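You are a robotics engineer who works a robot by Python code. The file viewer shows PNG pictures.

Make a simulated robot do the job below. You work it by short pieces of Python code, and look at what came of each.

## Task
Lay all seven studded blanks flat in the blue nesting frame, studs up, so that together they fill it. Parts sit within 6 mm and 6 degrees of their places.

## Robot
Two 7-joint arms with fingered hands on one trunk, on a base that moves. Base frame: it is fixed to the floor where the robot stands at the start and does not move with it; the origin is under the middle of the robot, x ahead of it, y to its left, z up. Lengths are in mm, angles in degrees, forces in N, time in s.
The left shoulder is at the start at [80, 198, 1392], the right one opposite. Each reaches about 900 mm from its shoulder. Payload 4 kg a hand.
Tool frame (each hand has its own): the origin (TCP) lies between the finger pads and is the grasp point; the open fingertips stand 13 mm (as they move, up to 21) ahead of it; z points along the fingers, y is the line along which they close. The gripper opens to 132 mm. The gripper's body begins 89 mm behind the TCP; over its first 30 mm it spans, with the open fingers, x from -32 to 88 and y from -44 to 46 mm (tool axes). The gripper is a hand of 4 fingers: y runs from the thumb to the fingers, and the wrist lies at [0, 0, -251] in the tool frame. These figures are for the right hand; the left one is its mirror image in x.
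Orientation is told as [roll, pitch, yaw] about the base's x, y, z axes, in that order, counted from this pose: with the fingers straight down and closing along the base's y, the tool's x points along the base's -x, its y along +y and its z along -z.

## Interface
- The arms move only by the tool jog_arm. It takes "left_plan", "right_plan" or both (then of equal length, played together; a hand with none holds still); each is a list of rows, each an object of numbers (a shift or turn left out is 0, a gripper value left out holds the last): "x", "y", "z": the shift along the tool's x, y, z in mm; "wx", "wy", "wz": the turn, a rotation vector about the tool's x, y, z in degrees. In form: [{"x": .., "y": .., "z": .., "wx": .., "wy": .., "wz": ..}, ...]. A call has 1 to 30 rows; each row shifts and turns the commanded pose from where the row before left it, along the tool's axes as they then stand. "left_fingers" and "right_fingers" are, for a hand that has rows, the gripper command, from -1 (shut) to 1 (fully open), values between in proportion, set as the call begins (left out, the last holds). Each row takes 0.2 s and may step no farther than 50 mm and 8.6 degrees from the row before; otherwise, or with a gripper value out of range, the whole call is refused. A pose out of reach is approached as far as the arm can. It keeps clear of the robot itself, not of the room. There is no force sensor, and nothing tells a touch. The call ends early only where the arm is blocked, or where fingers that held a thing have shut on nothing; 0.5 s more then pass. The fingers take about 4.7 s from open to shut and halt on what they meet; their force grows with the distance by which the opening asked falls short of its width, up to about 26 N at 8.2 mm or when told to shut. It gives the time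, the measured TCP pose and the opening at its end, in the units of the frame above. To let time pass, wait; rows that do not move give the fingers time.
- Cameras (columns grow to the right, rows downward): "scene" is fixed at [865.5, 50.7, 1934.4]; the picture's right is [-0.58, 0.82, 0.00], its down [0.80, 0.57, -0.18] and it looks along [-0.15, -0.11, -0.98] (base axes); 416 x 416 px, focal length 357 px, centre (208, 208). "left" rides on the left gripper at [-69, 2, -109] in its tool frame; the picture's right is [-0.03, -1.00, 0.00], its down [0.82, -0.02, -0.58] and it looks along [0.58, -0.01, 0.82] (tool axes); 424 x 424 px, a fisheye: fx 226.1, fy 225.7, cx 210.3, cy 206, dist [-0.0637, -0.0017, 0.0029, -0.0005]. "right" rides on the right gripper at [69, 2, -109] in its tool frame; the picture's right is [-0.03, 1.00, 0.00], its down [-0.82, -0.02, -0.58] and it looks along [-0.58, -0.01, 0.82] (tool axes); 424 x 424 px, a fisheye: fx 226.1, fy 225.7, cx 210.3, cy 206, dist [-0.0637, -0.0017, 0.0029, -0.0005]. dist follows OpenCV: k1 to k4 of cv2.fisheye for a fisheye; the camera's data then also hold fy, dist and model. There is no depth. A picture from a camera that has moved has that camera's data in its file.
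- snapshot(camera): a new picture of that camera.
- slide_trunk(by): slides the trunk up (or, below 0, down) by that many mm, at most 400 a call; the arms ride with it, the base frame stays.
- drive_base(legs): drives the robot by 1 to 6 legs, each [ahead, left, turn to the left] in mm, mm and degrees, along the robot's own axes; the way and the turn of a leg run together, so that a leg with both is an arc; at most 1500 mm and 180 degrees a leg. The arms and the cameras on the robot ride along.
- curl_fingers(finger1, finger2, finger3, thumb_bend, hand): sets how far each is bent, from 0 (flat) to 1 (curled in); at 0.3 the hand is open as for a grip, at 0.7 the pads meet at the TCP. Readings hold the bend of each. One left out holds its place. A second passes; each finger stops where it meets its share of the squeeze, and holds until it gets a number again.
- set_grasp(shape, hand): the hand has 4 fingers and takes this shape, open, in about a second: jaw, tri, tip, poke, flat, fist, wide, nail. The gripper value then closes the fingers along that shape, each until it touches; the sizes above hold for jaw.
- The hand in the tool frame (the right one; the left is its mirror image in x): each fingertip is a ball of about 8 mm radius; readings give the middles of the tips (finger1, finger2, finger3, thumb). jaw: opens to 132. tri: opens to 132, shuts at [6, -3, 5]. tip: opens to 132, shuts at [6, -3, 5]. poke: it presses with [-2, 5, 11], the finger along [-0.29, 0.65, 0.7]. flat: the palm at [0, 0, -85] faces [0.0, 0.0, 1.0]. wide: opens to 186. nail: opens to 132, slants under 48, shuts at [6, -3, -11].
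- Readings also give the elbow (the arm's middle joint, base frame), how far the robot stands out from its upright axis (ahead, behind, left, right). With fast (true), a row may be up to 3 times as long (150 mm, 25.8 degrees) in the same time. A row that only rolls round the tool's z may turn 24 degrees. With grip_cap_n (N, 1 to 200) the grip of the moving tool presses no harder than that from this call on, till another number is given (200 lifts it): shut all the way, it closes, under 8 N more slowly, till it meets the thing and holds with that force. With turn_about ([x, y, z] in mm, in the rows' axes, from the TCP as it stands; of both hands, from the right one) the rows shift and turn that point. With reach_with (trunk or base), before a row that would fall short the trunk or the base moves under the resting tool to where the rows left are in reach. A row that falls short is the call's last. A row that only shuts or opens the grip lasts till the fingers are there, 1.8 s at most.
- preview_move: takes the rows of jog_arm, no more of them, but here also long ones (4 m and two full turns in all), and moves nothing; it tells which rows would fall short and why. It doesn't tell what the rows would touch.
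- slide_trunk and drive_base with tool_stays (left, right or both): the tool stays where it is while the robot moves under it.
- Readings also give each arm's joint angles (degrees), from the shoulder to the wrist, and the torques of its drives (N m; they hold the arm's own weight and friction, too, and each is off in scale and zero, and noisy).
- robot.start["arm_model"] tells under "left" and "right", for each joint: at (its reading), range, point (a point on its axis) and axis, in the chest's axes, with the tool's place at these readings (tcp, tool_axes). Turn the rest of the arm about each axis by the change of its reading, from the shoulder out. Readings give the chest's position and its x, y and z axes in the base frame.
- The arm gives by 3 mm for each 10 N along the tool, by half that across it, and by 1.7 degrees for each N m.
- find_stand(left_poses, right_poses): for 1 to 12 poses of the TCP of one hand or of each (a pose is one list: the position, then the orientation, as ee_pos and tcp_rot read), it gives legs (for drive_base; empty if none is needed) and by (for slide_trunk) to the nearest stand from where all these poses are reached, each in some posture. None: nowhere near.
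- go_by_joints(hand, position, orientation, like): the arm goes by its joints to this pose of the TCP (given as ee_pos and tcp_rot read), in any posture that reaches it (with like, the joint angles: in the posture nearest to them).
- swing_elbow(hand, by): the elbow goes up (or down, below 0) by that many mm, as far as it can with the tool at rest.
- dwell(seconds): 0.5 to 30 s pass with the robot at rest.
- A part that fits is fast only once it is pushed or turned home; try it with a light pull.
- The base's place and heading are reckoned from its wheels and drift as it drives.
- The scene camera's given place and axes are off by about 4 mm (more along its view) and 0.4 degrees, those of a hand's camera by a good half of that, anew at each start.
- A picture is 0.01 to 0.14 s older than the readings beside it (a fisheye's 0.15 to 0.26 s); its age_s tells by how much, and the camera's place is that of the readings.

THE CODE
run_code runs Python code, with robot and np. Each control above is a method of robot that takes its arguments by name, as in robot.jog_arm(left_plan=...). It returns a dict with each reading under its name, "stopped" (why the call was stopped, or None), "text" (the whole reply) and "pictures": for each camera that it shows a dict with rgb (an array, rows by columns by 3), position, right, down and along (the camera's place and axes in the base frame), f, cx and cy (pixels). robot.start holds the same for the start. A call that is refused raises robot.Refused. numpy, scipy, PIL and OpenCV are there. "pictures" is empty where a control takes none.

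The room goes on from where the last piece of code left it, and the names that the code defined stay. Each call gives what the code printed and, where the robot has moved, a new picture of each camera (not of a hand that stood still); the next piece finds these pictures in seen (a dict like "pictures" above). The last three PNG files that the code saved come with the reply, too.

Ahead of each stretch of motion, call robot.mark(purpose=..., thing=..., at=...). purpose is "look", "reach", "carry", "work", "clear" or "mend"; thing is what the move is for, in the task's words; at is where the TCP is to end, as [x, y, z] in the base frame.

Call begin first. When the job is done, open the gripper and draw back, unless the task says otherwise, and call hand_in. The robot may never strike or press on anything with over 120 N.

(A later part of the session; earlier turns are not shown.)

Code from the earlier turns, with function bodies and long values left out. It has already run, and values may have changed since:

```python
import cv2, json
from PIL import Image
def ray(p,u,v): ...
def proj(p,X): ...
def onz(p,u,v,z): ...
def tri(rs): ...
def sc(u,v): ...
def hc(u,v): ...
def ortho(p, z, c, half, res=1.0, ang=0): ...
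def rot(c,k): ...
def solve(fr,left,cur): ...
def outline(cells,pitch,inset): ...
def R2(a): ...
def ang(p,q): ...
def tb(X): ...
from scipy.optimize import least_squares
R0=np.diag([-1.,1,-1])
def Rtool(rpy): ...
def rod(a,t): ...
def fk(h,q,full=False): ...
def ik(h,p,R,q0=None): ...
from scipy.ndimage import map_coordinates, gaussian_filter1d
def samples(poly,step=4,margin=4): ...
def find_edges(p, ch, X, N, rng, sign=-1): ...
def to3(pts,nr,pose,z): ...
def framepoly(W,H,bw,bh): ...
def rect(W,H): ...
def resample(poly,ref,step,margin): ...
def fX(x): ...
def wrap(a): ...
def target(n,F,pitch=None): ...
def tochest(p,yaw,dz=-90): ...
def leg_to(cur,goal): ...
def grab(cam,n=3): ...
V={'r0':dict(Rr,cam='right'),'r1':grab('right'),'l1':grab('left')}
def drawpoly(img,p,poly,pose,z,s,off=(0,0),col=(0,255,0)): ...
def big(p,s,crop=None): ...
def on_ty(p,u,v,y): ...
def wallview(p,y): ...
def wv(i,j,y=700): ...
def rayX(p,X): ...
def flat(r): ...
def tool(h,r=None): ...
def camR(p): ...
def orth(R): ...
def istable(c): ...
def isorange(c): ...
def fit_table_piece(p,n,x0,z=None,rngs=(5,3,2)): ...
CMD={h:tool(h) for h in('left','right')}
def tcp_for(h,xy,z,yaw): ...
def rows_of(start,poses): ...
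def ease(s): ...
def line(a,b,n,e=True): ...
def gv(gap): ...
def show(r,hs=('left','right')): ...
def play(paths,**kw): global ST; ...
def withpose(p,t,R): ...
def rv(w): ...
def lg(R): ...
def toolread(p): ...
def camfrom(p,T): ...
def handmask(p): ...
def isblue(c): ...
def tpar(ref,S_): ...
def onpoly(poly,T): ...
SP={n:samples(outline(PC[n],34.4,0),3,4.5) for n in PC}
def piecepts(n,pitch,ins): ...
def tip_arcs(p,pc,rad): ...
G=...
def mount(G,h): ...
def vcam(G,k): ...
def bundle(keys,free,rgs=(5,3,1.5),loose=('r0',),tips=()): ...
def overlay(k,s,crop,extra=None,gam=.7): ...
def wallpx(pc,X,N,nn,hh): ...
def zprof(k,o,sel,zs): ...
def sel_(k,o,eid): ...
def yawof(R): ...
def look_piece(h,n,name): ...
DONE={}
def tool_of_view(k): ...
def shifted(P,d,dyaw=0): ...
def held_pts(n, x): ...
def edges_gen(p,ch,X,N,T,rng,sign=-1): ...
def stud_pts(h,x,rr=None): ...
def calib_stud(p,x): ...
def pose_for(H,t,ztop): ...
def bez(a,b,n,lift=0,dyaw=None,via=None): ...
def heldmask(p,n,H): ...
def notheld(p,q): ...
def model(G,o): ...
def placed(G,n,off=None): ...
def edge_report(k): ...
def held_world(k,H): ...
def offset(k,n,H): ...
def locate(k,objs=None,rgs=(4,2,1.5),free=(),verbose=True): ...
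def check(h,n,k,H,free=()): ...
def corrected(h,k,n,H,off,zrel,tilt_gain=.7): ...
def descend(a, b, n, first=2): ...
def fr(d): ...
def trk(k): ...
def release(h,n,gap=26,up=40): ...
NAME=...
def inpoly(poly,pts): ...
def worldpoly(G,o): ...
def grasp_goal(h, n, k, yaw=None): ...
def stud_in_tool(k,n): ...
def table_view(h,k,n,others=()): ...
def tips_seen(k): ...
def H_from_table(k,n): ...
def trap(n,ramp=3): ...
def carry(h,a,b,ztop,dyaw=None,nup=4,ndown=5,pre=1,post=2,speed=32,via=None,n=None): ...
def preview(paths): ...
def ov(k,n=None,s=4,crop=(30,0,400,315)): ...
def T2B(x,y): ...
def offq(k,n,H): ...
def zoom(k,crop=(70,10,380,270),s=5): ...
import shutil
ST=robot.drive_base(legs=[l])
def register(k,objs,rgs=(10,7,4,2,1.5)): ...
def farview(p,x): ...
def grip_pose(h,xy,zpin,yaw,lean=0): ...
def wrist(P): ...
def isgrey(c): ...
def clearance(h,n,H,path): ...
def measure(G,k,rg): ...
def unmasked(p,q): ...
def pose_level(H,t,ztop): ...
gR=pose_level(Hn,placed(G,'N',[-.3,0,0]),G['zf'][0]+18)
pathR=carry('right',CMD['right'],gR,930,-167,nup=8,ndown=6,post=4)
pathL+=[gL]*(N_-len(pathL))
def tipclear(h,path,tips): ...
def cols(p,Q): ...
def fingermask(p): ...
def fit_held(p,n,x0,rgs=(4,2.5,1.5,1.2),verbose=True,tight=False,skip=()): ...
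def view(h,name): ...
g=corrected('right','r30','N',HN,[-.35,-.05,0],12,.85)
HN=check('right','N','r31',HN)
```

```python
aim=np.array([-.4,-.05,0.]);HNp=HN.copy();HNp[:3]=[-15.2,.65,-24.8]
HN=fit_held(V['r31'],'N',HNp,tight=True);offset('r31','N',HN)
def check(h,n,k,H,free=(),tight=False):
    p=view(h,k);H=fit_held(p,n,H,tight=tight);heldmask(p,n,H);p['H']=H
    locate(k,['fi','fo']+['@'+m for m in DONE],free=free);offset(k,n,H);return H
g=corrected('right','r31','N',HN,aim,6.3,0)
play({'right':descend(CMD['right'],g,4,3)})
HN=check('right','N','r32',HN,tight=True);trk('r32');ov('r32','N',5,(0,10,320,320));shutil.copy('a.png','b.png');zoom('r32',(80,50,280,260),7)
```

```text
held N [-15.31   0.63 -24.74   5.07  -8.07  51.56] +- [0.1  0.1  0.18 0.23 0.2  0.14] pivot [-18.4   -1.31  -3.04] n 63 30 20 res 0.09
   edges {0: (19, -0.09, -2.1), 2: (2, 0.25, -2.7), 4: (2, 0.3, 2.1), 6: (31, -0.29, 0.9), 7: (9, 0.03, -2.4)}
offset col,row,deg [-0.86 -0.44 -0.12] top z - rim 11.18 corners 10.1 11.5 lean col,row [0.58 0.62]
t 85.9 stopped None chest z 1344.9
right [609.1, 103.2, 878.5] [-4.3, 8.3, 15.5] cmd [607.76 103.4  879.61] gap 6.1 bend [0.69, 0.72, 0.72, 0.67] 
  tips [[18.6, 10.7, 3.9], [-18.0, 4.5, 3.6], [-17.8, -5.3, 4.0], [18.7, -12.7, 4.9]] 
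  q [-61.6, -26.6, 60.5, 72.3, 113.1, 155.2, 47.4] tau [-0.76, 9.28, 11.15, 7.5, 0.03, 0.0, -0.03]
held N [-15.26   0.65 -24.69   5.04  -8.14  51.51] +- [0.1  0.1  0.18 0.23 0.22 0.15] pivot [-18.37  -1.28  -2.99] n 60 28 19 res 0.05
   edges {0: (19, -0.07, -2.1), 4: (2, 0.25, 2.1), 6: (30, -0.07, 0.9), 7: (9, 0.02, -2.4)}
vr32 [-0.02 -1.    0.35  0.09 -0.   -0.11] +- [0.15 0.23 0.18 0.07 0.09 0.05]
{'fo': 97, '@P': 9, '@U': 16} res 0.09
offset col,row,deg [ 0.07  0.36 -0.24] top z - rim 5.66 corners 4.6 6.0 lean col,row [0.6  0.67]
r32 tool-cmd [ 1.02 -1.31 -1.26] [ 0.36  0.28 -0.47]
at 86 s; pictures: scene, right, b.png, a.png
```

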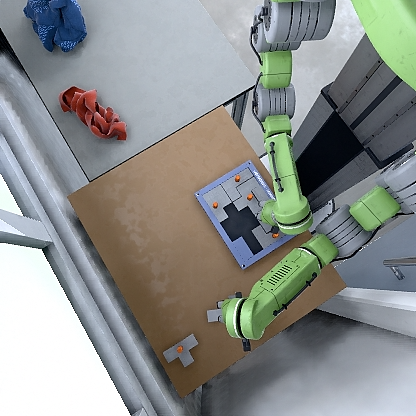

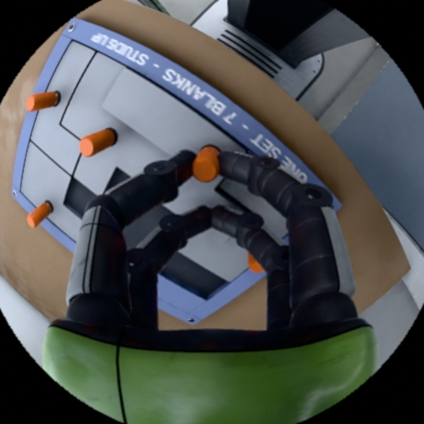

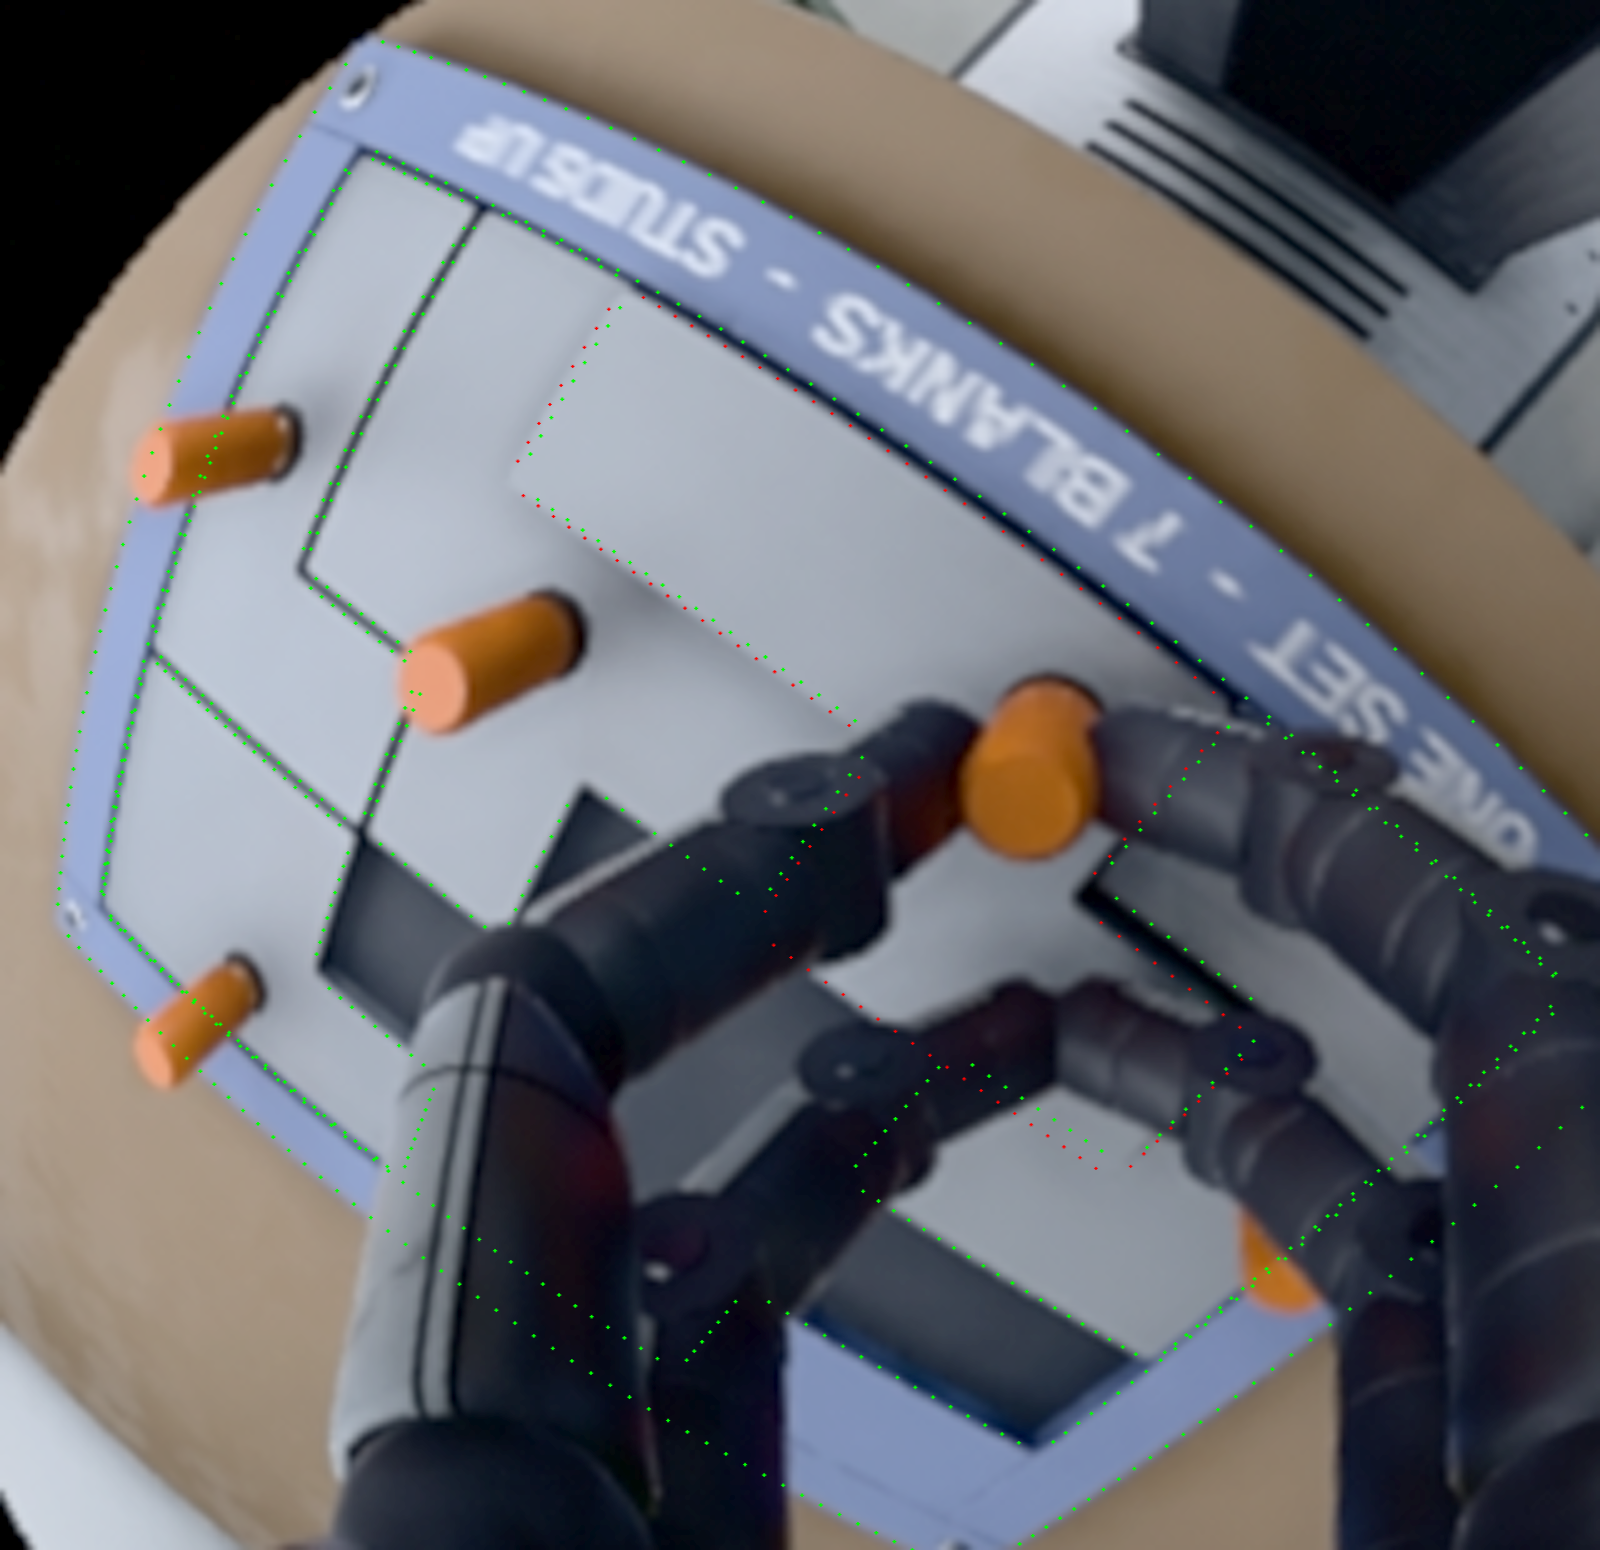

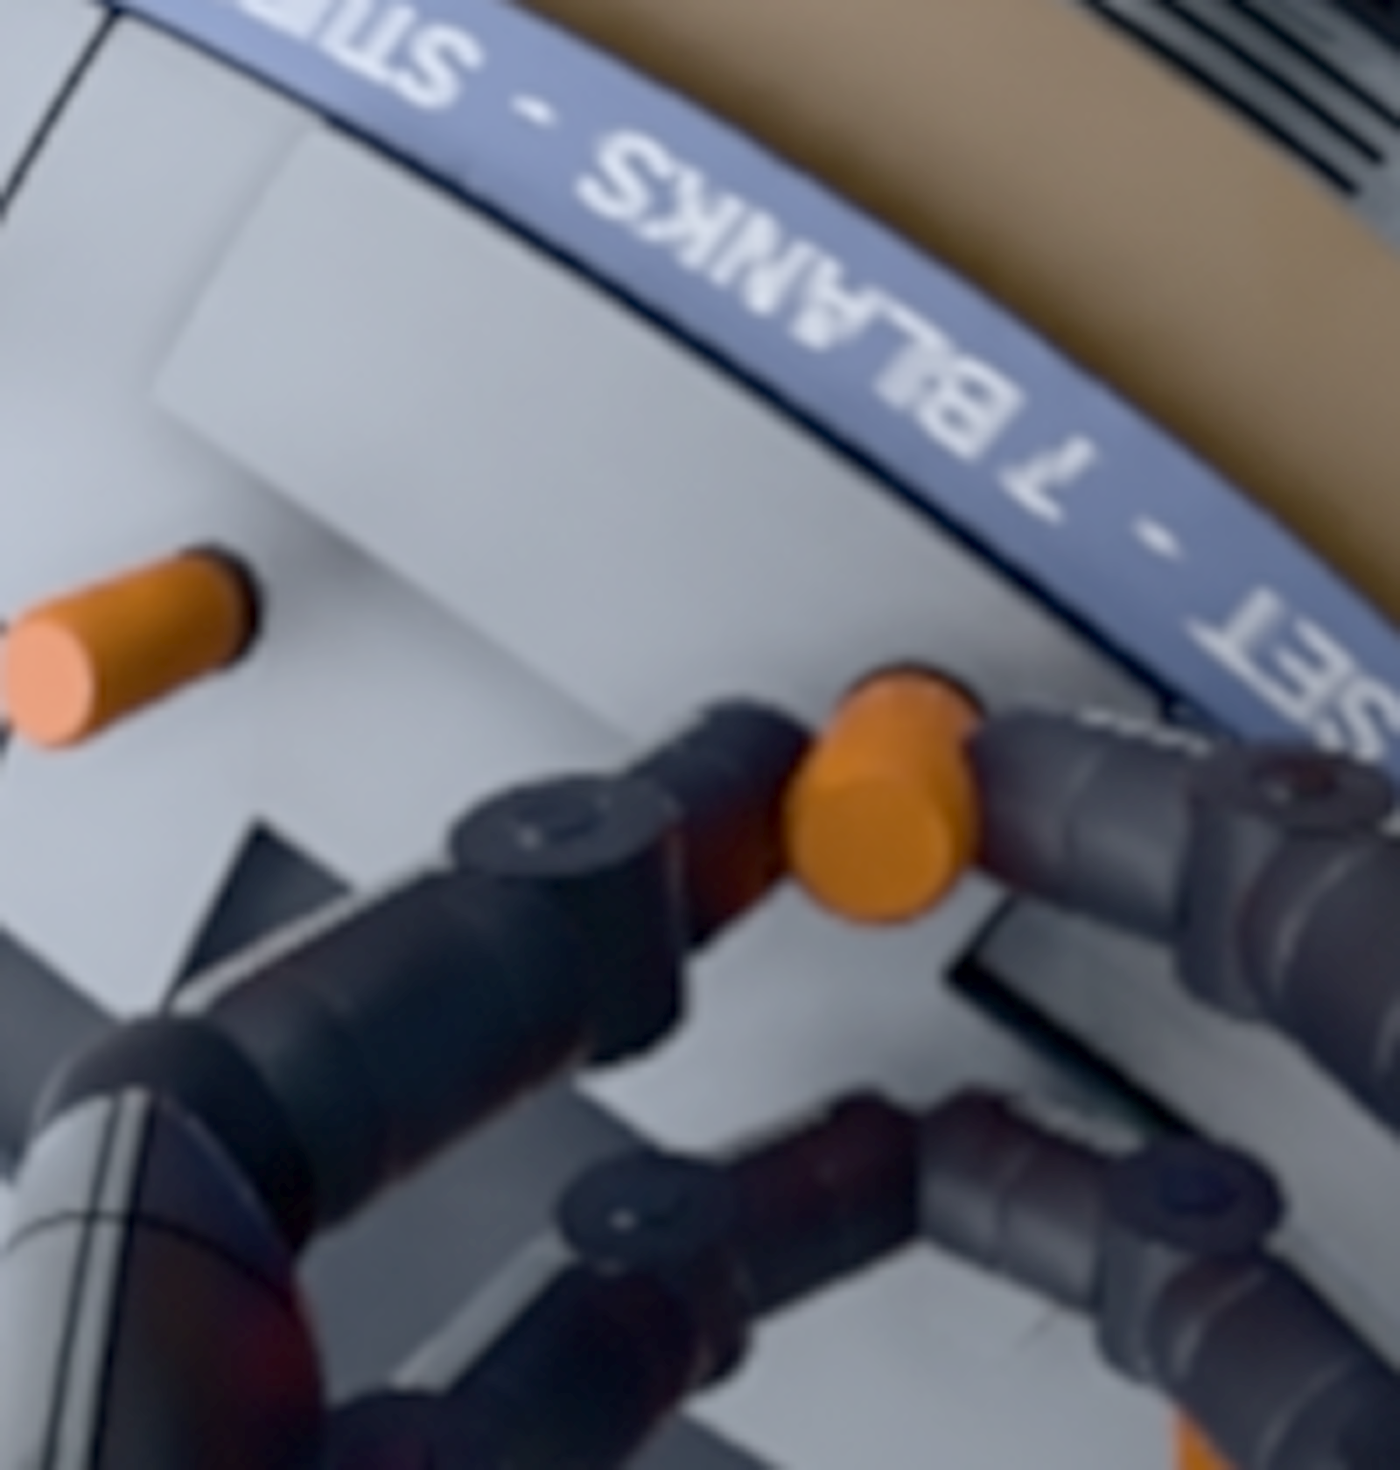

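```python
g=corrected('right','r32','N',HN,[-.35,0,-.15],.6,0)
play({'right':descend(CMD['right'],g,5,2)})
H2=check('right','N','r33',HN,tight=False);trk('r33');offset('r33','N',HN);zoom('r33',(80,50,280,260),7)
```

```text
t 87.2 stopped None chest z 1347.5
right [609.6, 104.9, 874.2] [-4.4, 8.1, 15.5] cmd [607.56 103.99 874.54] gap 6.1 bend [0.69, 0.72, 0.72, 0.67] 
  tips [[18.6, 10.7, 3.9], [-18.0, 4.5, 3.6], [-17.8, -5.3, 4.0], [18.7, -12.7, 4.9]] 
  q [-61.8, -26.7, 60.5, 71.2, 116.1, 151.8, 50.5] tau [-0.21, 9.1, 10.85, 7.49, -0.02, 0.04, -0.06]
held N [-14.84   0.15 -25.98   5.04  -7.89  51.45] +- [0.18 0.13 0.39 0.37 0.27 0.18] pivot [-17.86  -1.77  -4.27] n 63 30 22 res 0.06
   edges {0: (19, 0.01, -2.1), 3: (1, 0.31, -2.0), 4: (2, 0.49, 2.1), 5: (1, 0.15, -1.1), 6: (31, 0.18, 0.9), 7: (9, 0.04, -2.3)}
vr33 [-1.11 -1.55 -0.51  0.13  0.03 -0.1 ] +- [0.15 0.23 0.18 0.07 0.09 0.05]
{'fo': 89, '@P': 10, '@U': 17} res 0.08
offset col,row,deg [-0.44 -0.13 -0.31] top z - rim 0.05 corners -0.9 0.4 lean col,row [0.49 0.75]
r33 tool-cmd [ 0.53 -0.74 -0.48] [ 0.36  0.17 -0.55]
offset col,row,deg [-0.77 -0.67 -0.24] top z - rim 1.34 corners 0.2 1.7 lean col,row [0.64 0.56]
at 87 s; pictures: scene, right, a.png
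```

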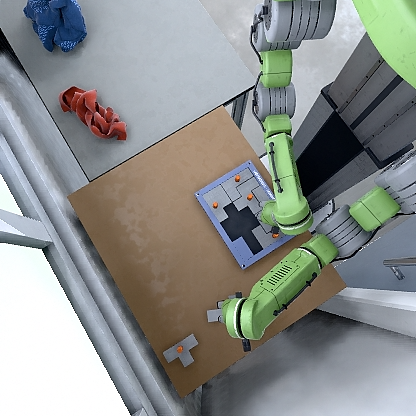

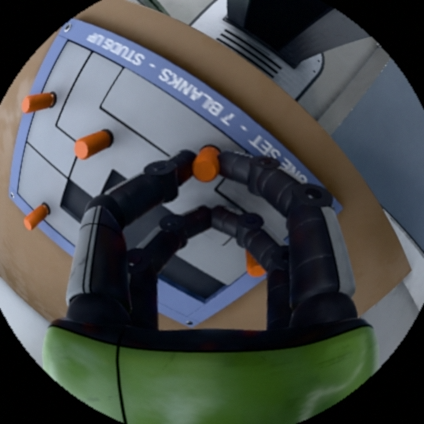

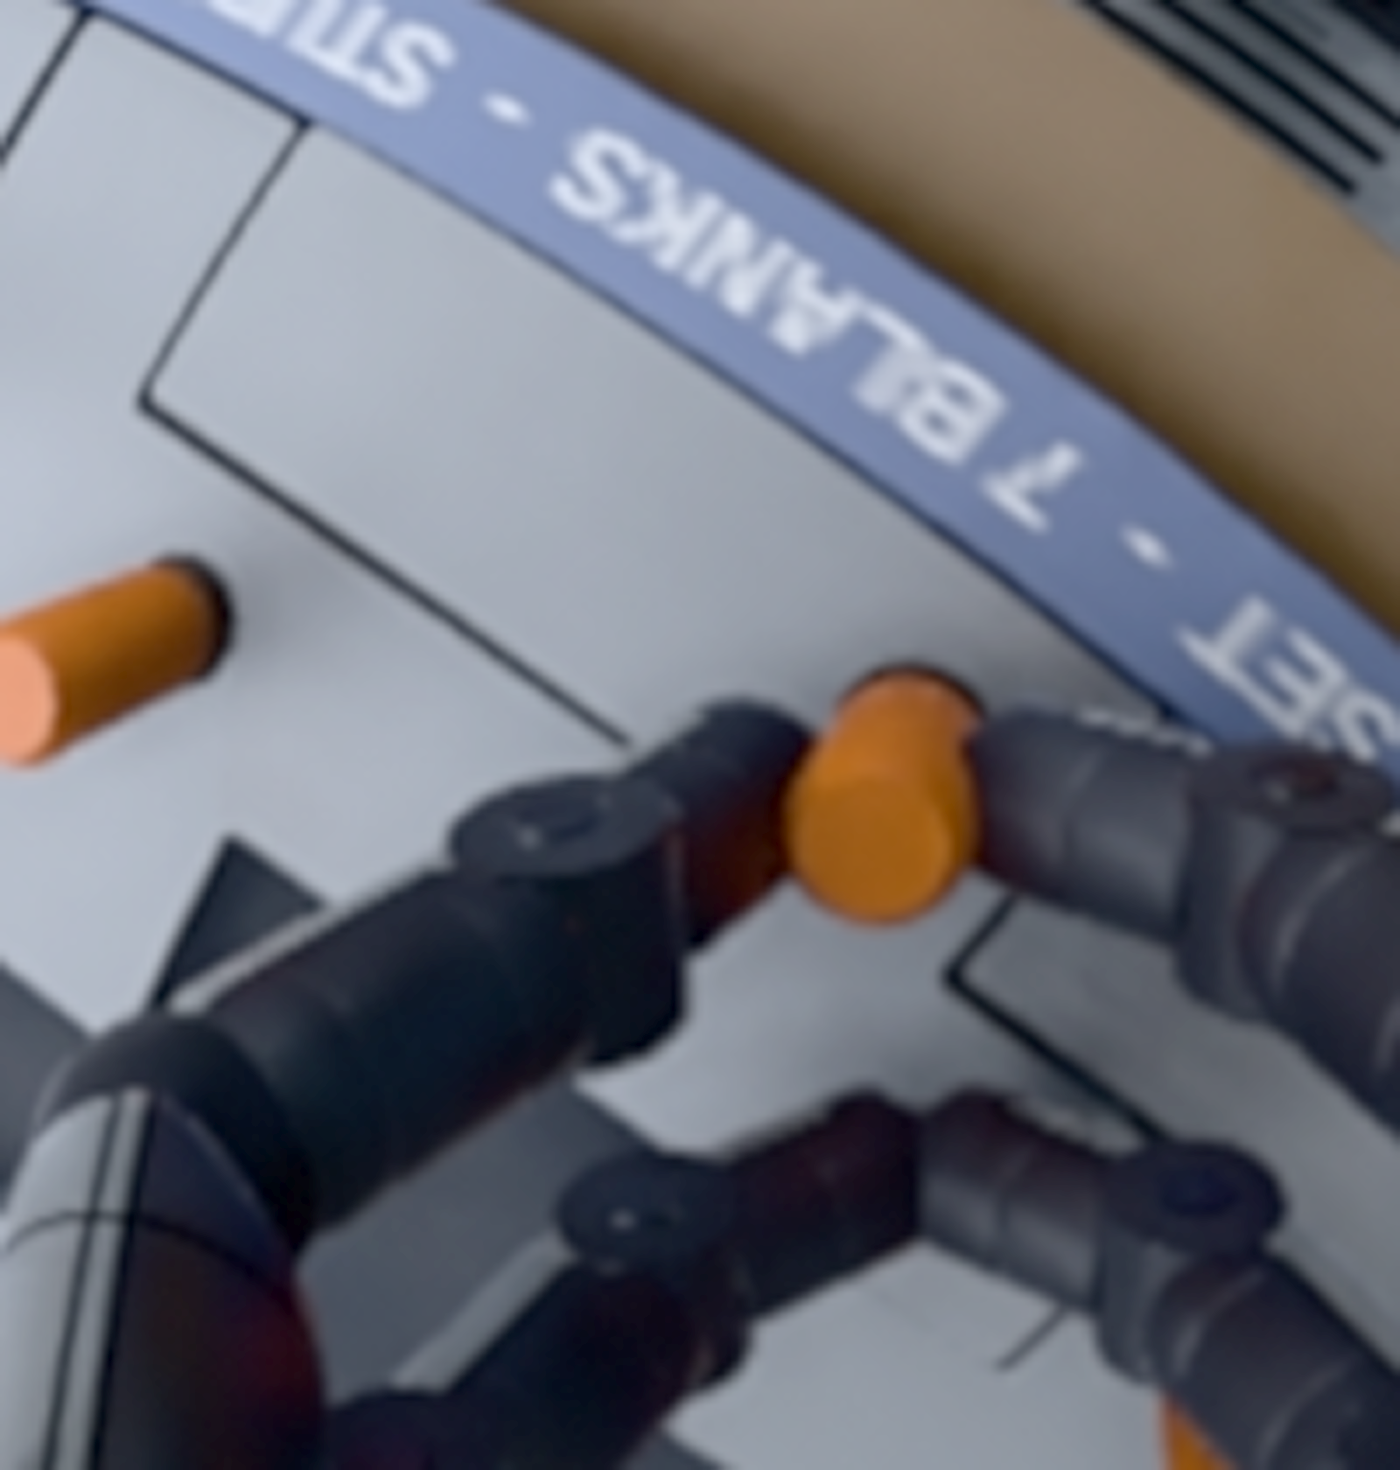

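```python
play({'right':[shifted(CMD['right'],[0,0,-1.7])]})
release('right','N',up=40);DONE['N']=1;G['@N']=np.array([-.5,-.4,-.25])
view('right','r34');locate('r34',['fi','fo']+['@'+m for m in DONE]);edge_report('r34');zoom('r34',(20,20,320,300),5)
dT=table_view('left','l20','T5',['T4'])
gL=shifted(grasp_goal('left','T5','l20'),[0,0,-.4])
gR=(np.r_[T2B(730,20),935],Rtool([0,0,60]))
pathR=carry('right',CMD['right'],gR,935,45,pre=0,post=0,nup=8);N_=len(pathR)
pathL=[CMD['left']]*(N_-8)+descend(CMD['left'],gL,8,3)
tipclear('right',pathR,ST['right_fingertips']);r=preview({'left':pathL,'right':pathR})
```

```text
t 87.8 stopped None chest z 1347.5
right [609.1, 103.0, 872.3] [-4.4, 8.1, 15.5] cmd [607.56 103.99 872.84] gap 6.1 bend [0.69, 0.72, 0.72, 0.67] 
  tips [[18.6, 10.7, 3.9], [-18.0, 4.5, 3.6], [-17.8, -5.3, 4.0], [18.7, -12.7, 4.9]] 
  q [-61.8, -26.5, 60.0, 71.4, 116.3, 151.4, 50.9] tau [-0.91, 8.91, 11.24, 7.02, -0.07, 0.22, -0.09]
t 90.7 stopped None chest z 1347.5
right [610.2, 104.8, 911.0] [-4.3, 8.2, 15.5] cmd [607.56 103.99 912.84] gap 27.6 bend [0.62, 0.63, 0.63, 0.62] 
  tips [[17.5, 20.9, 5.4], [-18.6, 20.6, 5.5], [-17.8, -20.6, 5.4], [18.7, -21.1, 4.2]] 
  q [-61.7, -31.8, 73.7, 65.2, 110.5, 158.1, 44.9] tau [-0.78, 8.31, 11.11, 6.49, -0.1, 0.12, -0.08]
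vr34 [-0.72 -0.18  0.24  0.01  0.06 -0.05] +- [0.17 0.24 0.17 0.08 0.08 0.05]
{'fo': 127, '@U': 16} res 0.06
r34 fo {0: (49, 0.06), 1: (35, -0.0), 2: (22, 0.43), 3: (21, 0.0)}
r34 @U {7: (16, 0.02)}
vl20 [ 1.67 -0.18  0.51 -0.05  0.04 -0.08] +- [0.35 0.22 0.19 0.09 0.08 0.08]
T5 [ 902.92  180.74 -137.92] +- [0.32 0.21 0.13]
{'fi': 32, 'T5': 81, 'T4': 25} res 0.09
l20 tool-cmd [1.17 2.44 0.85] [0.22 0.25 0.16]
stud - pinch (tool) [ 1.78 -1.27 26.83]
fingers clear of studs [21, 21, 30, 31, 34, 36, 38, 43, 53, 73, 97, 124, 147, 162, 168]
preview: every row is in reach
left fingertips at the last pose, as now bent (base frame): [[887.0, 195.0, 864.0], [860.0, 171.0, 864.0], [889.0, 140.0, 864.0], [915.0, 164.0, 864.0]]
right fingertips at the last pose, as now bent (base frame): [[656.0, -264.0, 929.0], [674.0, -233.0, 929.0], [710.0, -254.0, 929.0], [692.0, -285.0, 929.0]]
at 91 s; pictures: scene, right, a.png
```

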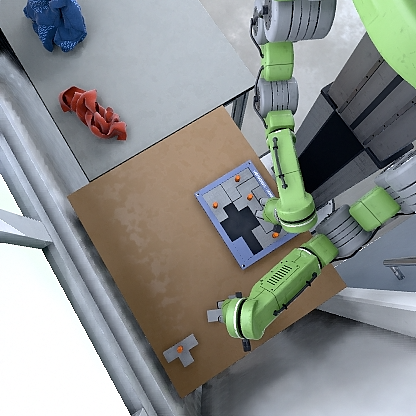

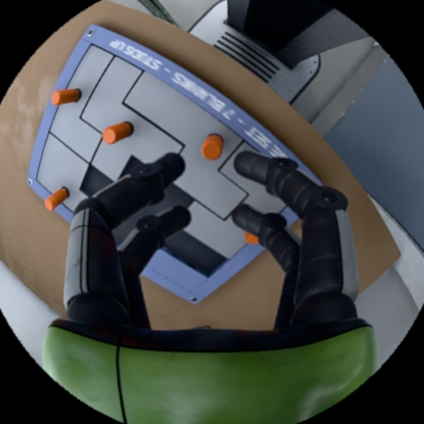

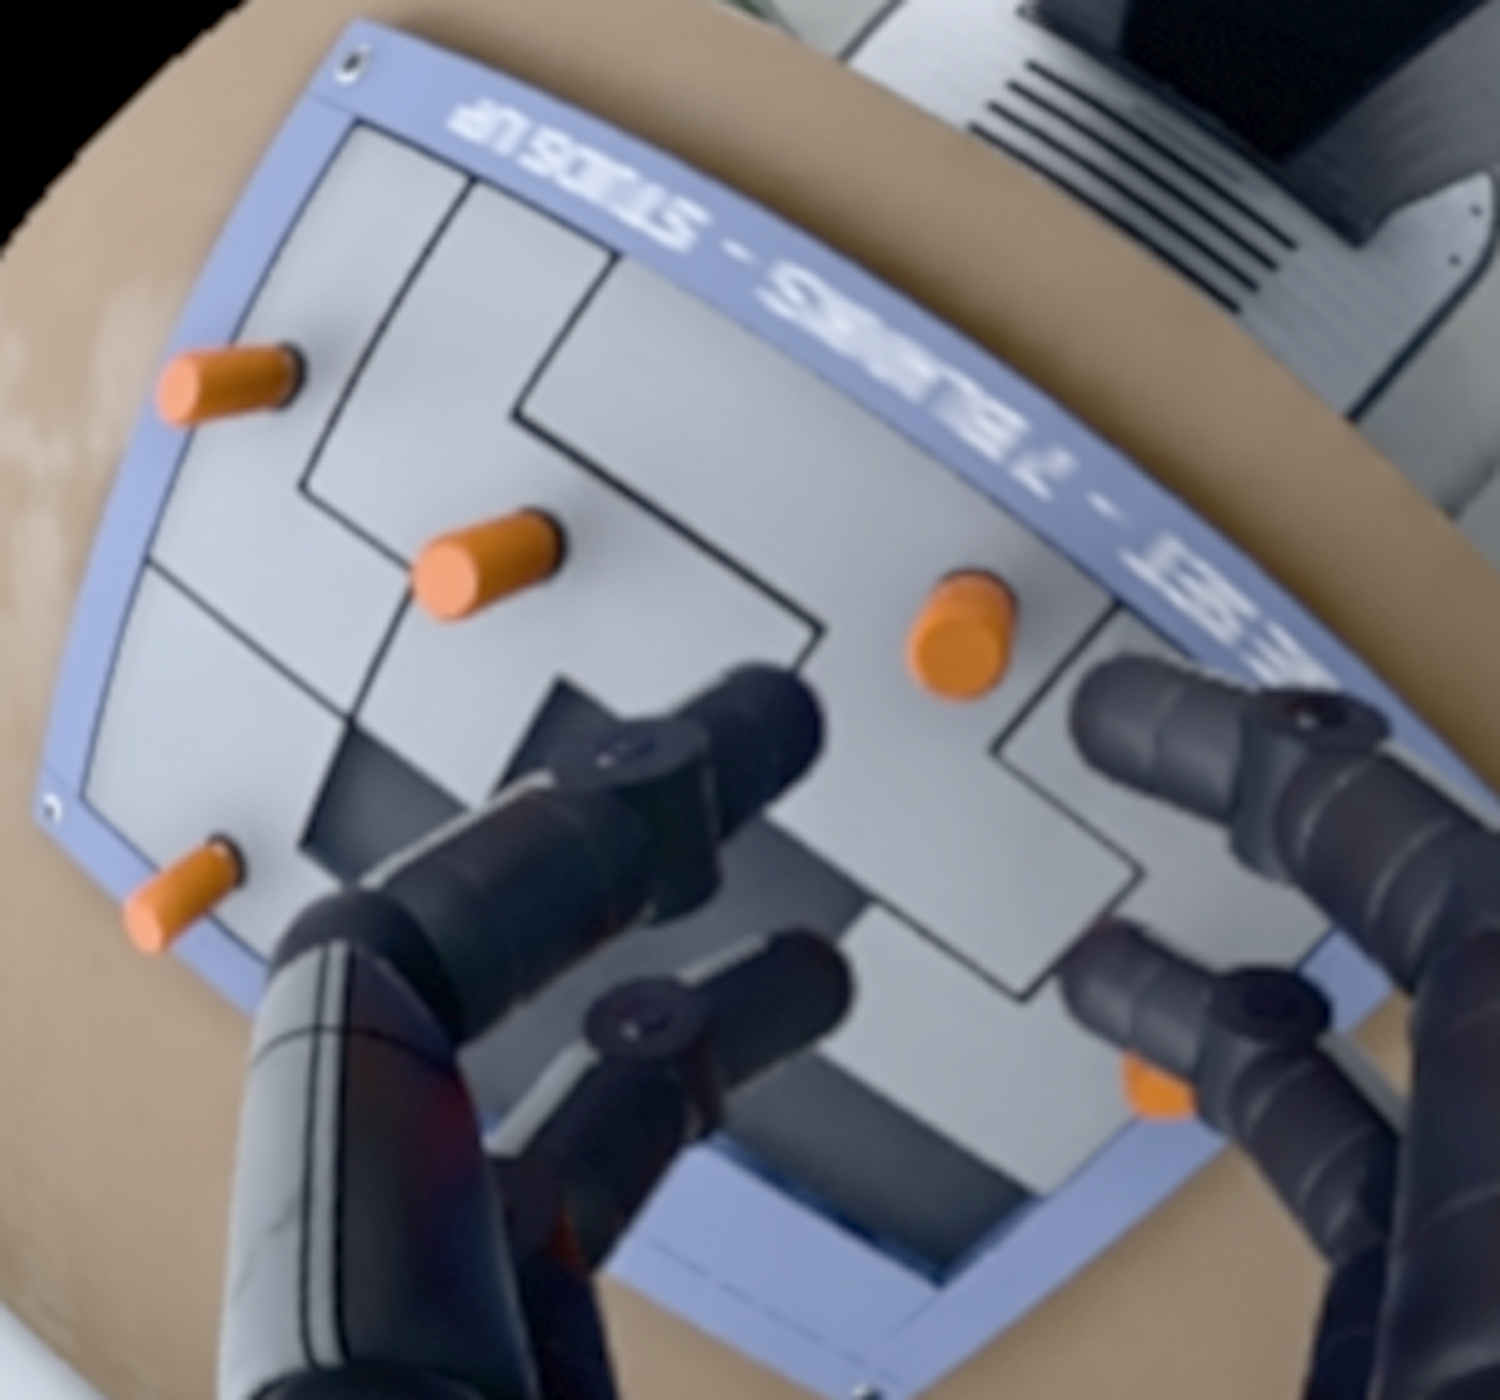

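```python
G['@N']=np.array([-.5,-.7,-.25])
robot.mark(purpose='reach',thing=NAME['T5'],at=gL[0].tolist())
play({'left':pathL,'right':pathR})
dT=table_view('left','l21','T5',['T4']);HT=H_from_table('l21','T5');print(HT)
```

```text
t 94.7 stopped None chest z 1336.3
left [888.1, 165.6, 870.1] [0.3, 0.0, 42.4] cmd [888.49 166.14 868.71] gap 25.2 bend [0.62, 0.62, 0.62, 0.63] 
  tips [[-17.7, 21.3, 5.0], [17.7, 20.6, 5.2], [17.4, -20.7, 5.8], [-18.4, -20.6, 5.3]] 
  q [6.0, -20.8, 64.5, 60.1, 132.1, 131.1, -79.3] tau [0.35, 11.8, 12.79, 6.87, -0.04, 0.05, 0.09]
right [683.5, -258.5, 934.2] [0.3, 0.2, 59.6] cmd [ 682.99 -258.5   935.  ] gap 27.6 bend [0.62, 0.63, 0.63, 0.62] 
  tips [[17.5, 20.9, 5.4], [-18.6, 20.6, 5.5], [-17.8, -20.6, 5.4], [18.7, -21.1, 4.2]] 
  q [5.4, -35.1, 85.7, 58.4, 125.4, 140.5, -51.3] tau [-0.64, 8.08, 11.72, 6.6, -0.1, 0.02, -0.06]
vl21 [ 2.37  0.67 -1.12  0.    0.01  0.07] +- [0.33 0.55 0.22 0.1  0.09 0.18]
T5 [ 903.04  180.44 -137.81] +- [0.34 0.5  0.2 ]
{'T5': 68, 'T4': 19} res 0.08
l21 tool-cmd [1.37 1.04 0.02] [0.25 0.25 0.23]
stud - pinch (tool) [-0.67  0.85 -1.22]
[ 18.68   0.71 -26.08  -0.35  -0.02 179.71]
at 95 s; pictures: scene, right, left
```

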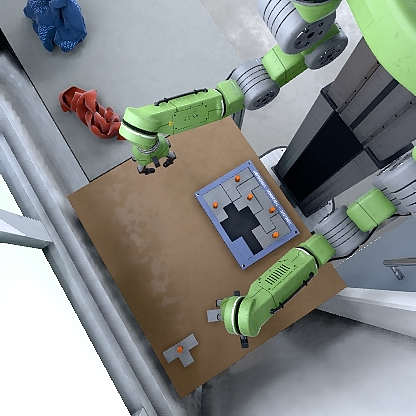

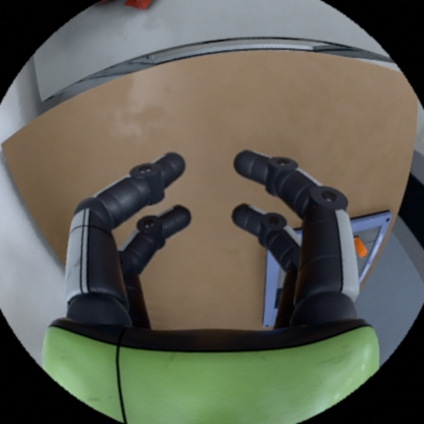

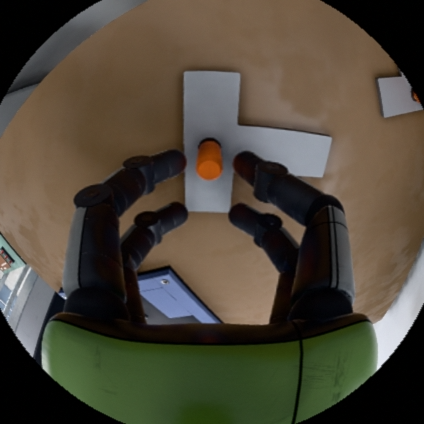

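```python
play({'left':[shifted(CMD['left'],CMD['left'][1]@[-.8,.6,0])]*5},left_fingers=-1,grip_cap_n=20)
HT=fit_held(view('left','l22'),'T5',HT)
Hn=HT.copy();Hn[3]=3.;Hn[4]=0;Hn[1]=1.1
gL=shifted(pose_level(Hn,placed(G,'T5',[1,0,0]),G['zf'][0]+15),[1.2,-1.8,-.5])
pathL=carry('left',CMD['left'],gL,910,115,nup=5);print(len(pathL))
clearance('left','T5',HT,pathL);tipclear('left',pathL,ST['left_fingertips']);r=preview({'left':pathL})
```

```text
t 96.2 stopped None chest z 1336.2
left [888.4, 168.7, 869.5] [0.3, 0.0, 42.4] cmd [888.68 167.12 868.71] gap 5.8 bend [0.67, 0.71, 0.71, 0.67] 
  tips [[-18.4, 12.4, 4.6], [17.9, 5.3, 4.3], [18.1, -5.1, 4.7], [-17.7, -13.2, 5.2]] 
  q [6.3, -20.8, 64.4, 60.0, 132.2, 130.9, -79.5] tau [0.45, 11.79, 12.8, 7.34, 0.06, -0.02, 0.11]
held T5 [ 17.13   0.88 -25.21  -0.19  -0.08 179.7 ] +- [0.08 0.06 0.32 0.25 0.43 0.08] pivot [17.1   0.96 -3.21] n 62 42 19 res 0.06
   edges {0: (7, -0.08, -0.8), 2: (3, 0.02, -0.7), 3: (5, 0.06, -2.4), 4: (9, -0.01, -2.7), 5: (20, 0.08, 1.5), 6: (9, -0.12, -0.8), 7: (9, 0.03, 0.1)}
20
clear of studs [102, 104, 109, 117, 128, 142, 156, 144, 125, 102, 80, 62, 50, 46, 39, 42, 48, 46, 46, 46]
fingers clear of studs [189, 187, 179, 168, 156, 146, 133, 119, 108, 101, 98, 97, 94, 88, 79, 70, 63, 58, 55, 54]
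preview: every row is in reach
left fingertips at the last pose, as now bent (base frame): [[680.0, 44.0, 885.0], [716.0, 37.0, 886.0], [720.0, 47.0, 887.0], [689.0, 67.0, 886.0]]
at 96 s; pictures: scene, left
```

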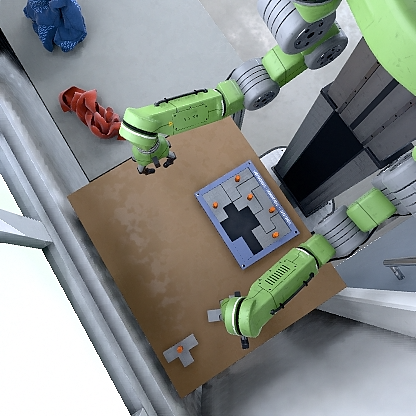

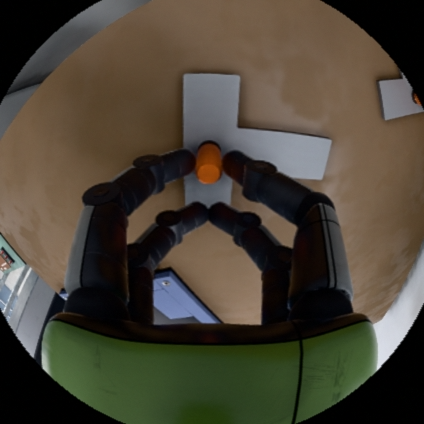

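```python
robot.mark(purpose='carry',thing=NAME['T5'],at=(gL[0]-[0,0,16]).tolist())
play({'left':pathL});print(ST['stands out'])
HT=check('left','T5','l23',Hn);trk('l23');edge_report('l23');ov('l23','T5')
```

```text
t 101.0 stopped None chest z 1344.0
left [700.3, 45.9, 890.5] [-2.7, -0.2, 157.7] cmd [701.88  47.52 890.21] gap 5.9 bend [0.68, 0.72, 0.72, 0.67] 
  tips [[-18.0, 12.1, 4.4], [17.9, 5.3, 4.3], [18.1, -5.1, 4.7], [-17.7, -13.2, 5.2]] 
  q [-30.4, -34.8, 56.8, 89.8, 116.3, 149.2, 57.8] tau [0.97, 6.78, 11.14, 7.35, 0.0, -0.02, 0.07]
[499.0, 275.0, 324.0, 326.0]
held T5 [ 17.18   1.76 -24.16   3.13  -0.12 180.86] +- [0.07 0.06 0.3  0.24 0.45 0.08] pivot [17.13  0.56 -2.2 ] n 65 54 19 res 0.12
   edges {0: (17, -0.12, -0.5), 2: (3, 0.03, -0.9), 3: (7, -0.02, -2.4), 4: (9, -0.01, -2.9), 5: (11, -0.74, 1.4), 6: (9, -0.25, -1.1), 7: (9, 0.07, 0.1)}
vl23 [-1.16  0.45  0.8   0.14 -0.06 -0.12] +- [0.12 0.14 0.13 0.06 0.09 0.07]
{'fo': 52, '@F': 25, '@P': 13, '@U': 13} res 0.14
offset col,row,deg [ 3.37 -0.71  0.97] top z - rim 16.79 corners 16.3 17.2 lean col,row [-0.26  0.34]
l23 tool-cmd [-2.34  0.49  1.21] [-0.04  0.26 -0.2 ]
l23 fo {1: (22, 0.33), 2: (5, -0.01), 3: (25, -0.01)}
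l23 @F {8: (7, 0.25), 6: (9, 0.15), 7: (9, 0.14)}
l23 @P {2: (4, 0.81), 3: (9, 0.24)}
l23 @U {7: (13, -0.07)}
at 101 s; pictures: scene, left, a.png
```

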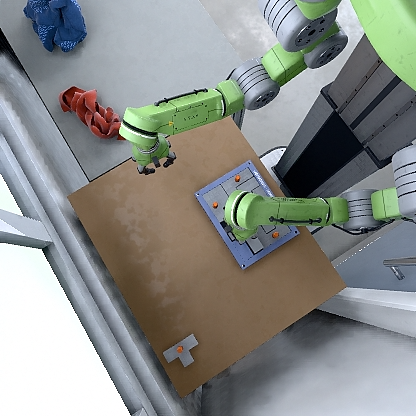

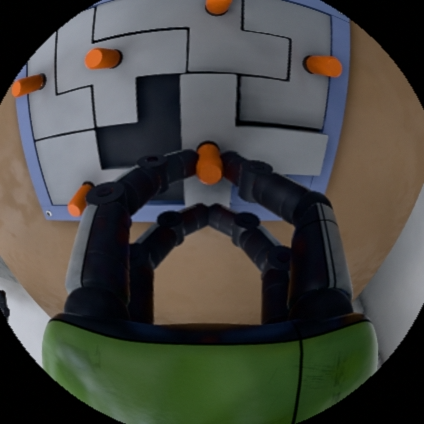

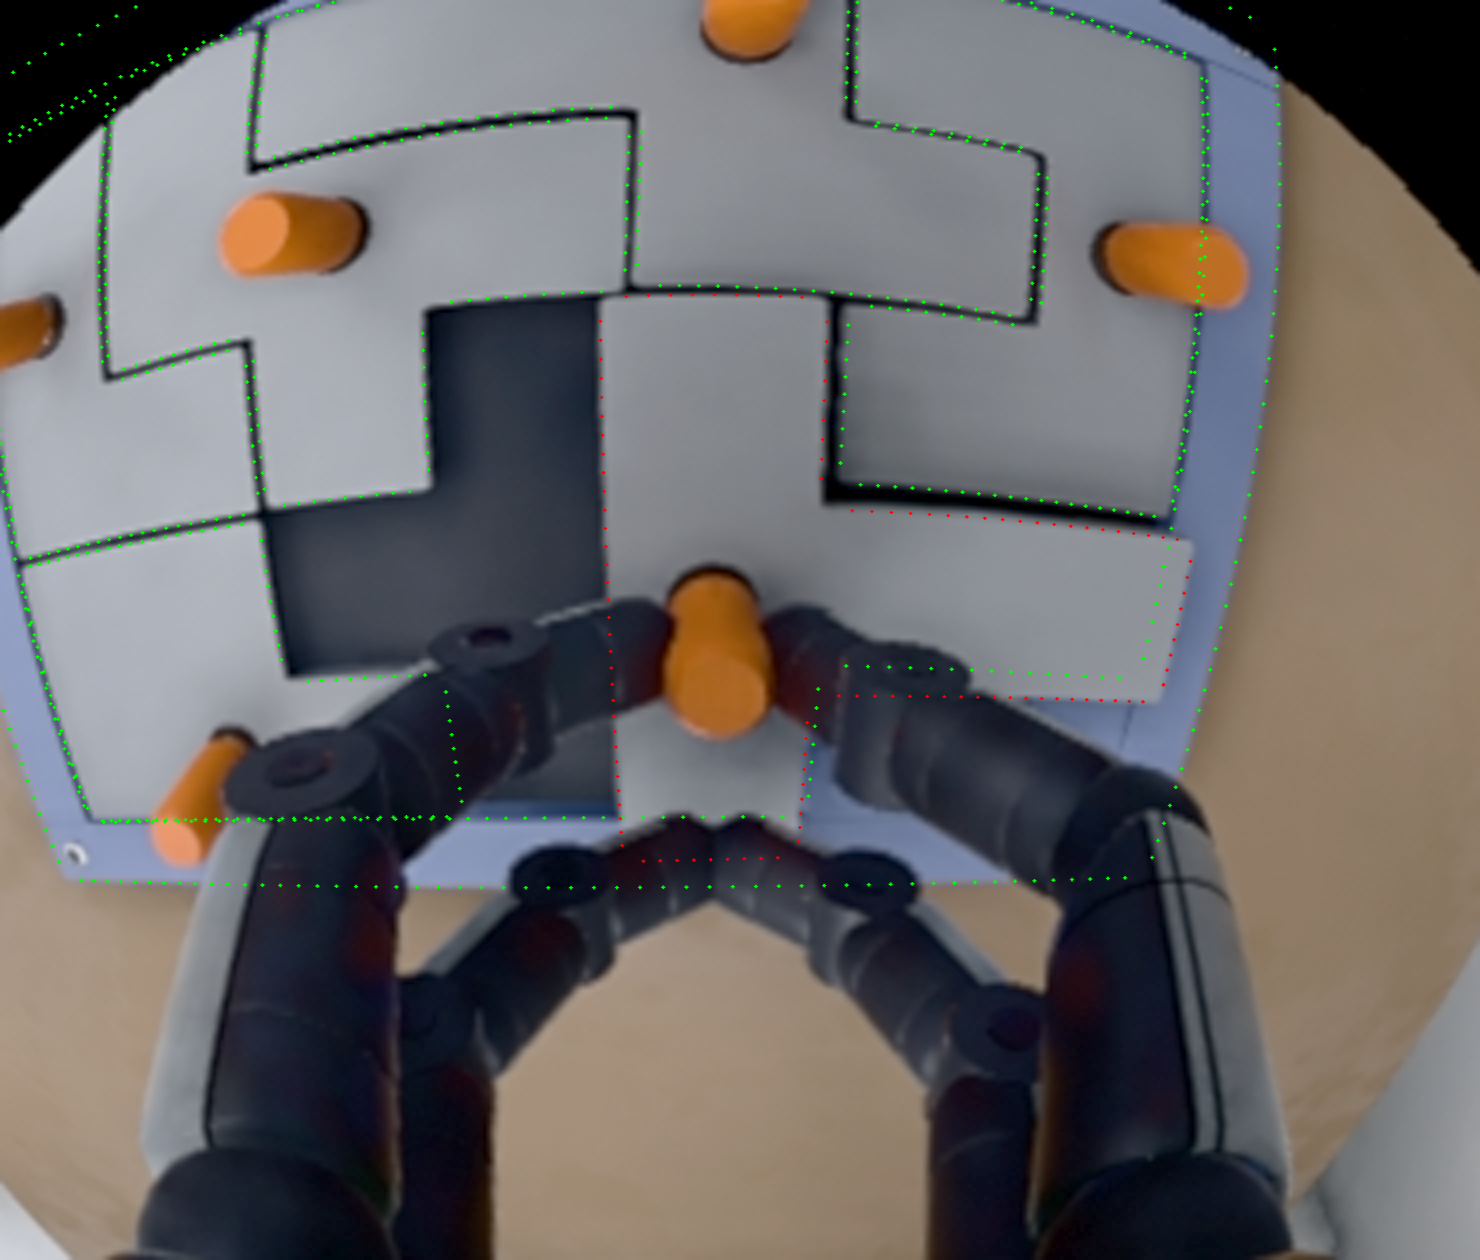

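```python
_model=model;_measure=measure;SEAM={}
def make_seams():
    pl={m:worldpoly(G,'@'+m) for m in DONE};Xs=[];Ns=[];ms=list(DONE)
    for i,a in enumerate(ms):
        X,N=_model(G,'@'+a)
        for b in ms[i+1:]:
            s=inpoly(pl[b],X+N*5);c=pl[b].astype(np.float32).reshape(-1,1,2)
            d=np.array([-cv2.pointPolygonTest(c,(float(x),float(y)),True) for x,y,_ in X[s]])
            if s.any():Xs.append(X[s]+N[s]*d[:,None]/2);Ns.append(N[s])
    SEAM['X'],SEAM['N']=np.concatenate(Xs),np.concatenate(Ns)
def model(G,o): return (SEAM['X'],SEAM['N']) if o=='seam' else _model(G,o)
def measure(G,k,rg):
    p=V[k];objs=p['objs'];p['objs']=[o for o in objs if o!='seam'];out=_measure(G,k,rg);p['objs']=objs
    if 'seam' in objs:
        pc=vcam(G,k);X,N=model(G,'seam');uv=proj(pc,X);t=proj(pc,X+np.cross([0,0,.5],N))-uv;t/=np.linalg.norm(t,axis=1)[:,None];nn=np.stack([t[:,1],-t[:,0]],1)
        s=np.arange(-rg-4,rg+4.01,.125);Q=uv[:,None]+nn[:,None]*s[None,:,None]
        g=gaussian_filter1d(map_coordinates(p['rgb'].mean(2).astype(float),[Q[...,1],Q[...,0]],order=1,mode='nearest'),10,axis=1,order=2)*64
        g[:,abs(s)>rg]=-1e9;j=g.argmax(1);q=uv+nn*s[j][:,None]
        ok=(g.max(1)>4)&(abs(s[j])<rg-.1)&unmasked(p,q)&notheld(p,q)&isgrey(cols(p,q+4*nn))&isgrey(cols(p,q-4*nn))
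        if ok.sum()>8:out.append(('seam',ok,q[ok],nn[ok]))
    return out
def check(h,n,k,H,free=(),tight=False):
    p=view(h,k);H=fit_held(p,n,H,tight=tight);heldmask(p,n,H);p['H']=H
    locate(k,['fi','fo','seam']+['@'+m for m in DONE],free=free);offset(k,n,H);return H
G['@F']=np.array([.05,-.05,-.1]);G['@N']=np.array([-.4,-.85,-.25]);make_seams()
locate('l23',['fi','fo','seam']+['@'+m for m in DONE]);offset('l23','T5',HT)
g=corrected('left','l23','T5',HT,[1.,-.2,0],7,0)
play({'left':descend(CMD['left'],g,5,3)})
HT=check('left','T5','l24',HT,tight=True);trk('l24');ov('l24','T5')
```

```text
vl23 [-1.06  0.89  0.74  0.05  0.02 -0.08] +- [0.09 0.11 0.12 0.05 0.08 0.05]
{'fo': 53, '@F': 25, '@P': 13, '@U': 13, 'seam': 113} res 0.17
offset col,row,deg [ 2.99 -0.8   1.01] top z - rim 16.74 corners 16.1 17.2 lean col,row [-0.38  0.39]
t 102.3 stopped None chest z 1344.0
left [703.0, 48.9, 881.7] [-2.7, -0.2, 157.1] cmd [703.07  48.83 880.46] gap 5.9 bend [0.68, 0.72, 0.72, 0.67] 
  tips [[-18.0, 12.1, 4.4], [17.9, 5.3, 4.3], [18.1, -5.1, 4.7], [-17.7, -13.2, 5.2]] 
  q [-29.9, -33.6, 53.9, 90.4, 118.4, 146.8, 58.8] tau [0.63, 7.64, 11.02, 7.55, 0.0, -0.02, 0.12]
held T5 [ 17.28   1.77 -24.18   3.08   0.06 180.86] +- [0.07 0.05 0.16 0.15 0.28 0.08] pivot [17.3   0.59 -2.21] n 72 53 19 res 0.13
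   edges {0: (16, -0.14, -0.5), 2: (4, 0.16, -0.9), 3: (6, -0.05, -2.4), 4: (9, 0.01, -2.9), 5: (19, -0.66, 1.5), 6: (9, -0.24, -1.1), 7: (9, 0.05, 0.1)}
vl24 [-1.3   0.27  0.03 -0.02  0.04 -0.  ] +- [0.08 0.11 0.12 0.05 0.08 0.05]
{'fo': 49, '@F': 27, '@P': 12, 'seam': 107} res 0.14
offset col,row,deg [0.56 0.18 0.56] top z - rim 7.16 corners 6.5 7.5 lean col,row [-0.4   0.21]
l24 tool-cmd [-1.53  1.36  1.33] [-0.18  0.38  0.41]
at 102 s; pictures: scene, left, a.png
```

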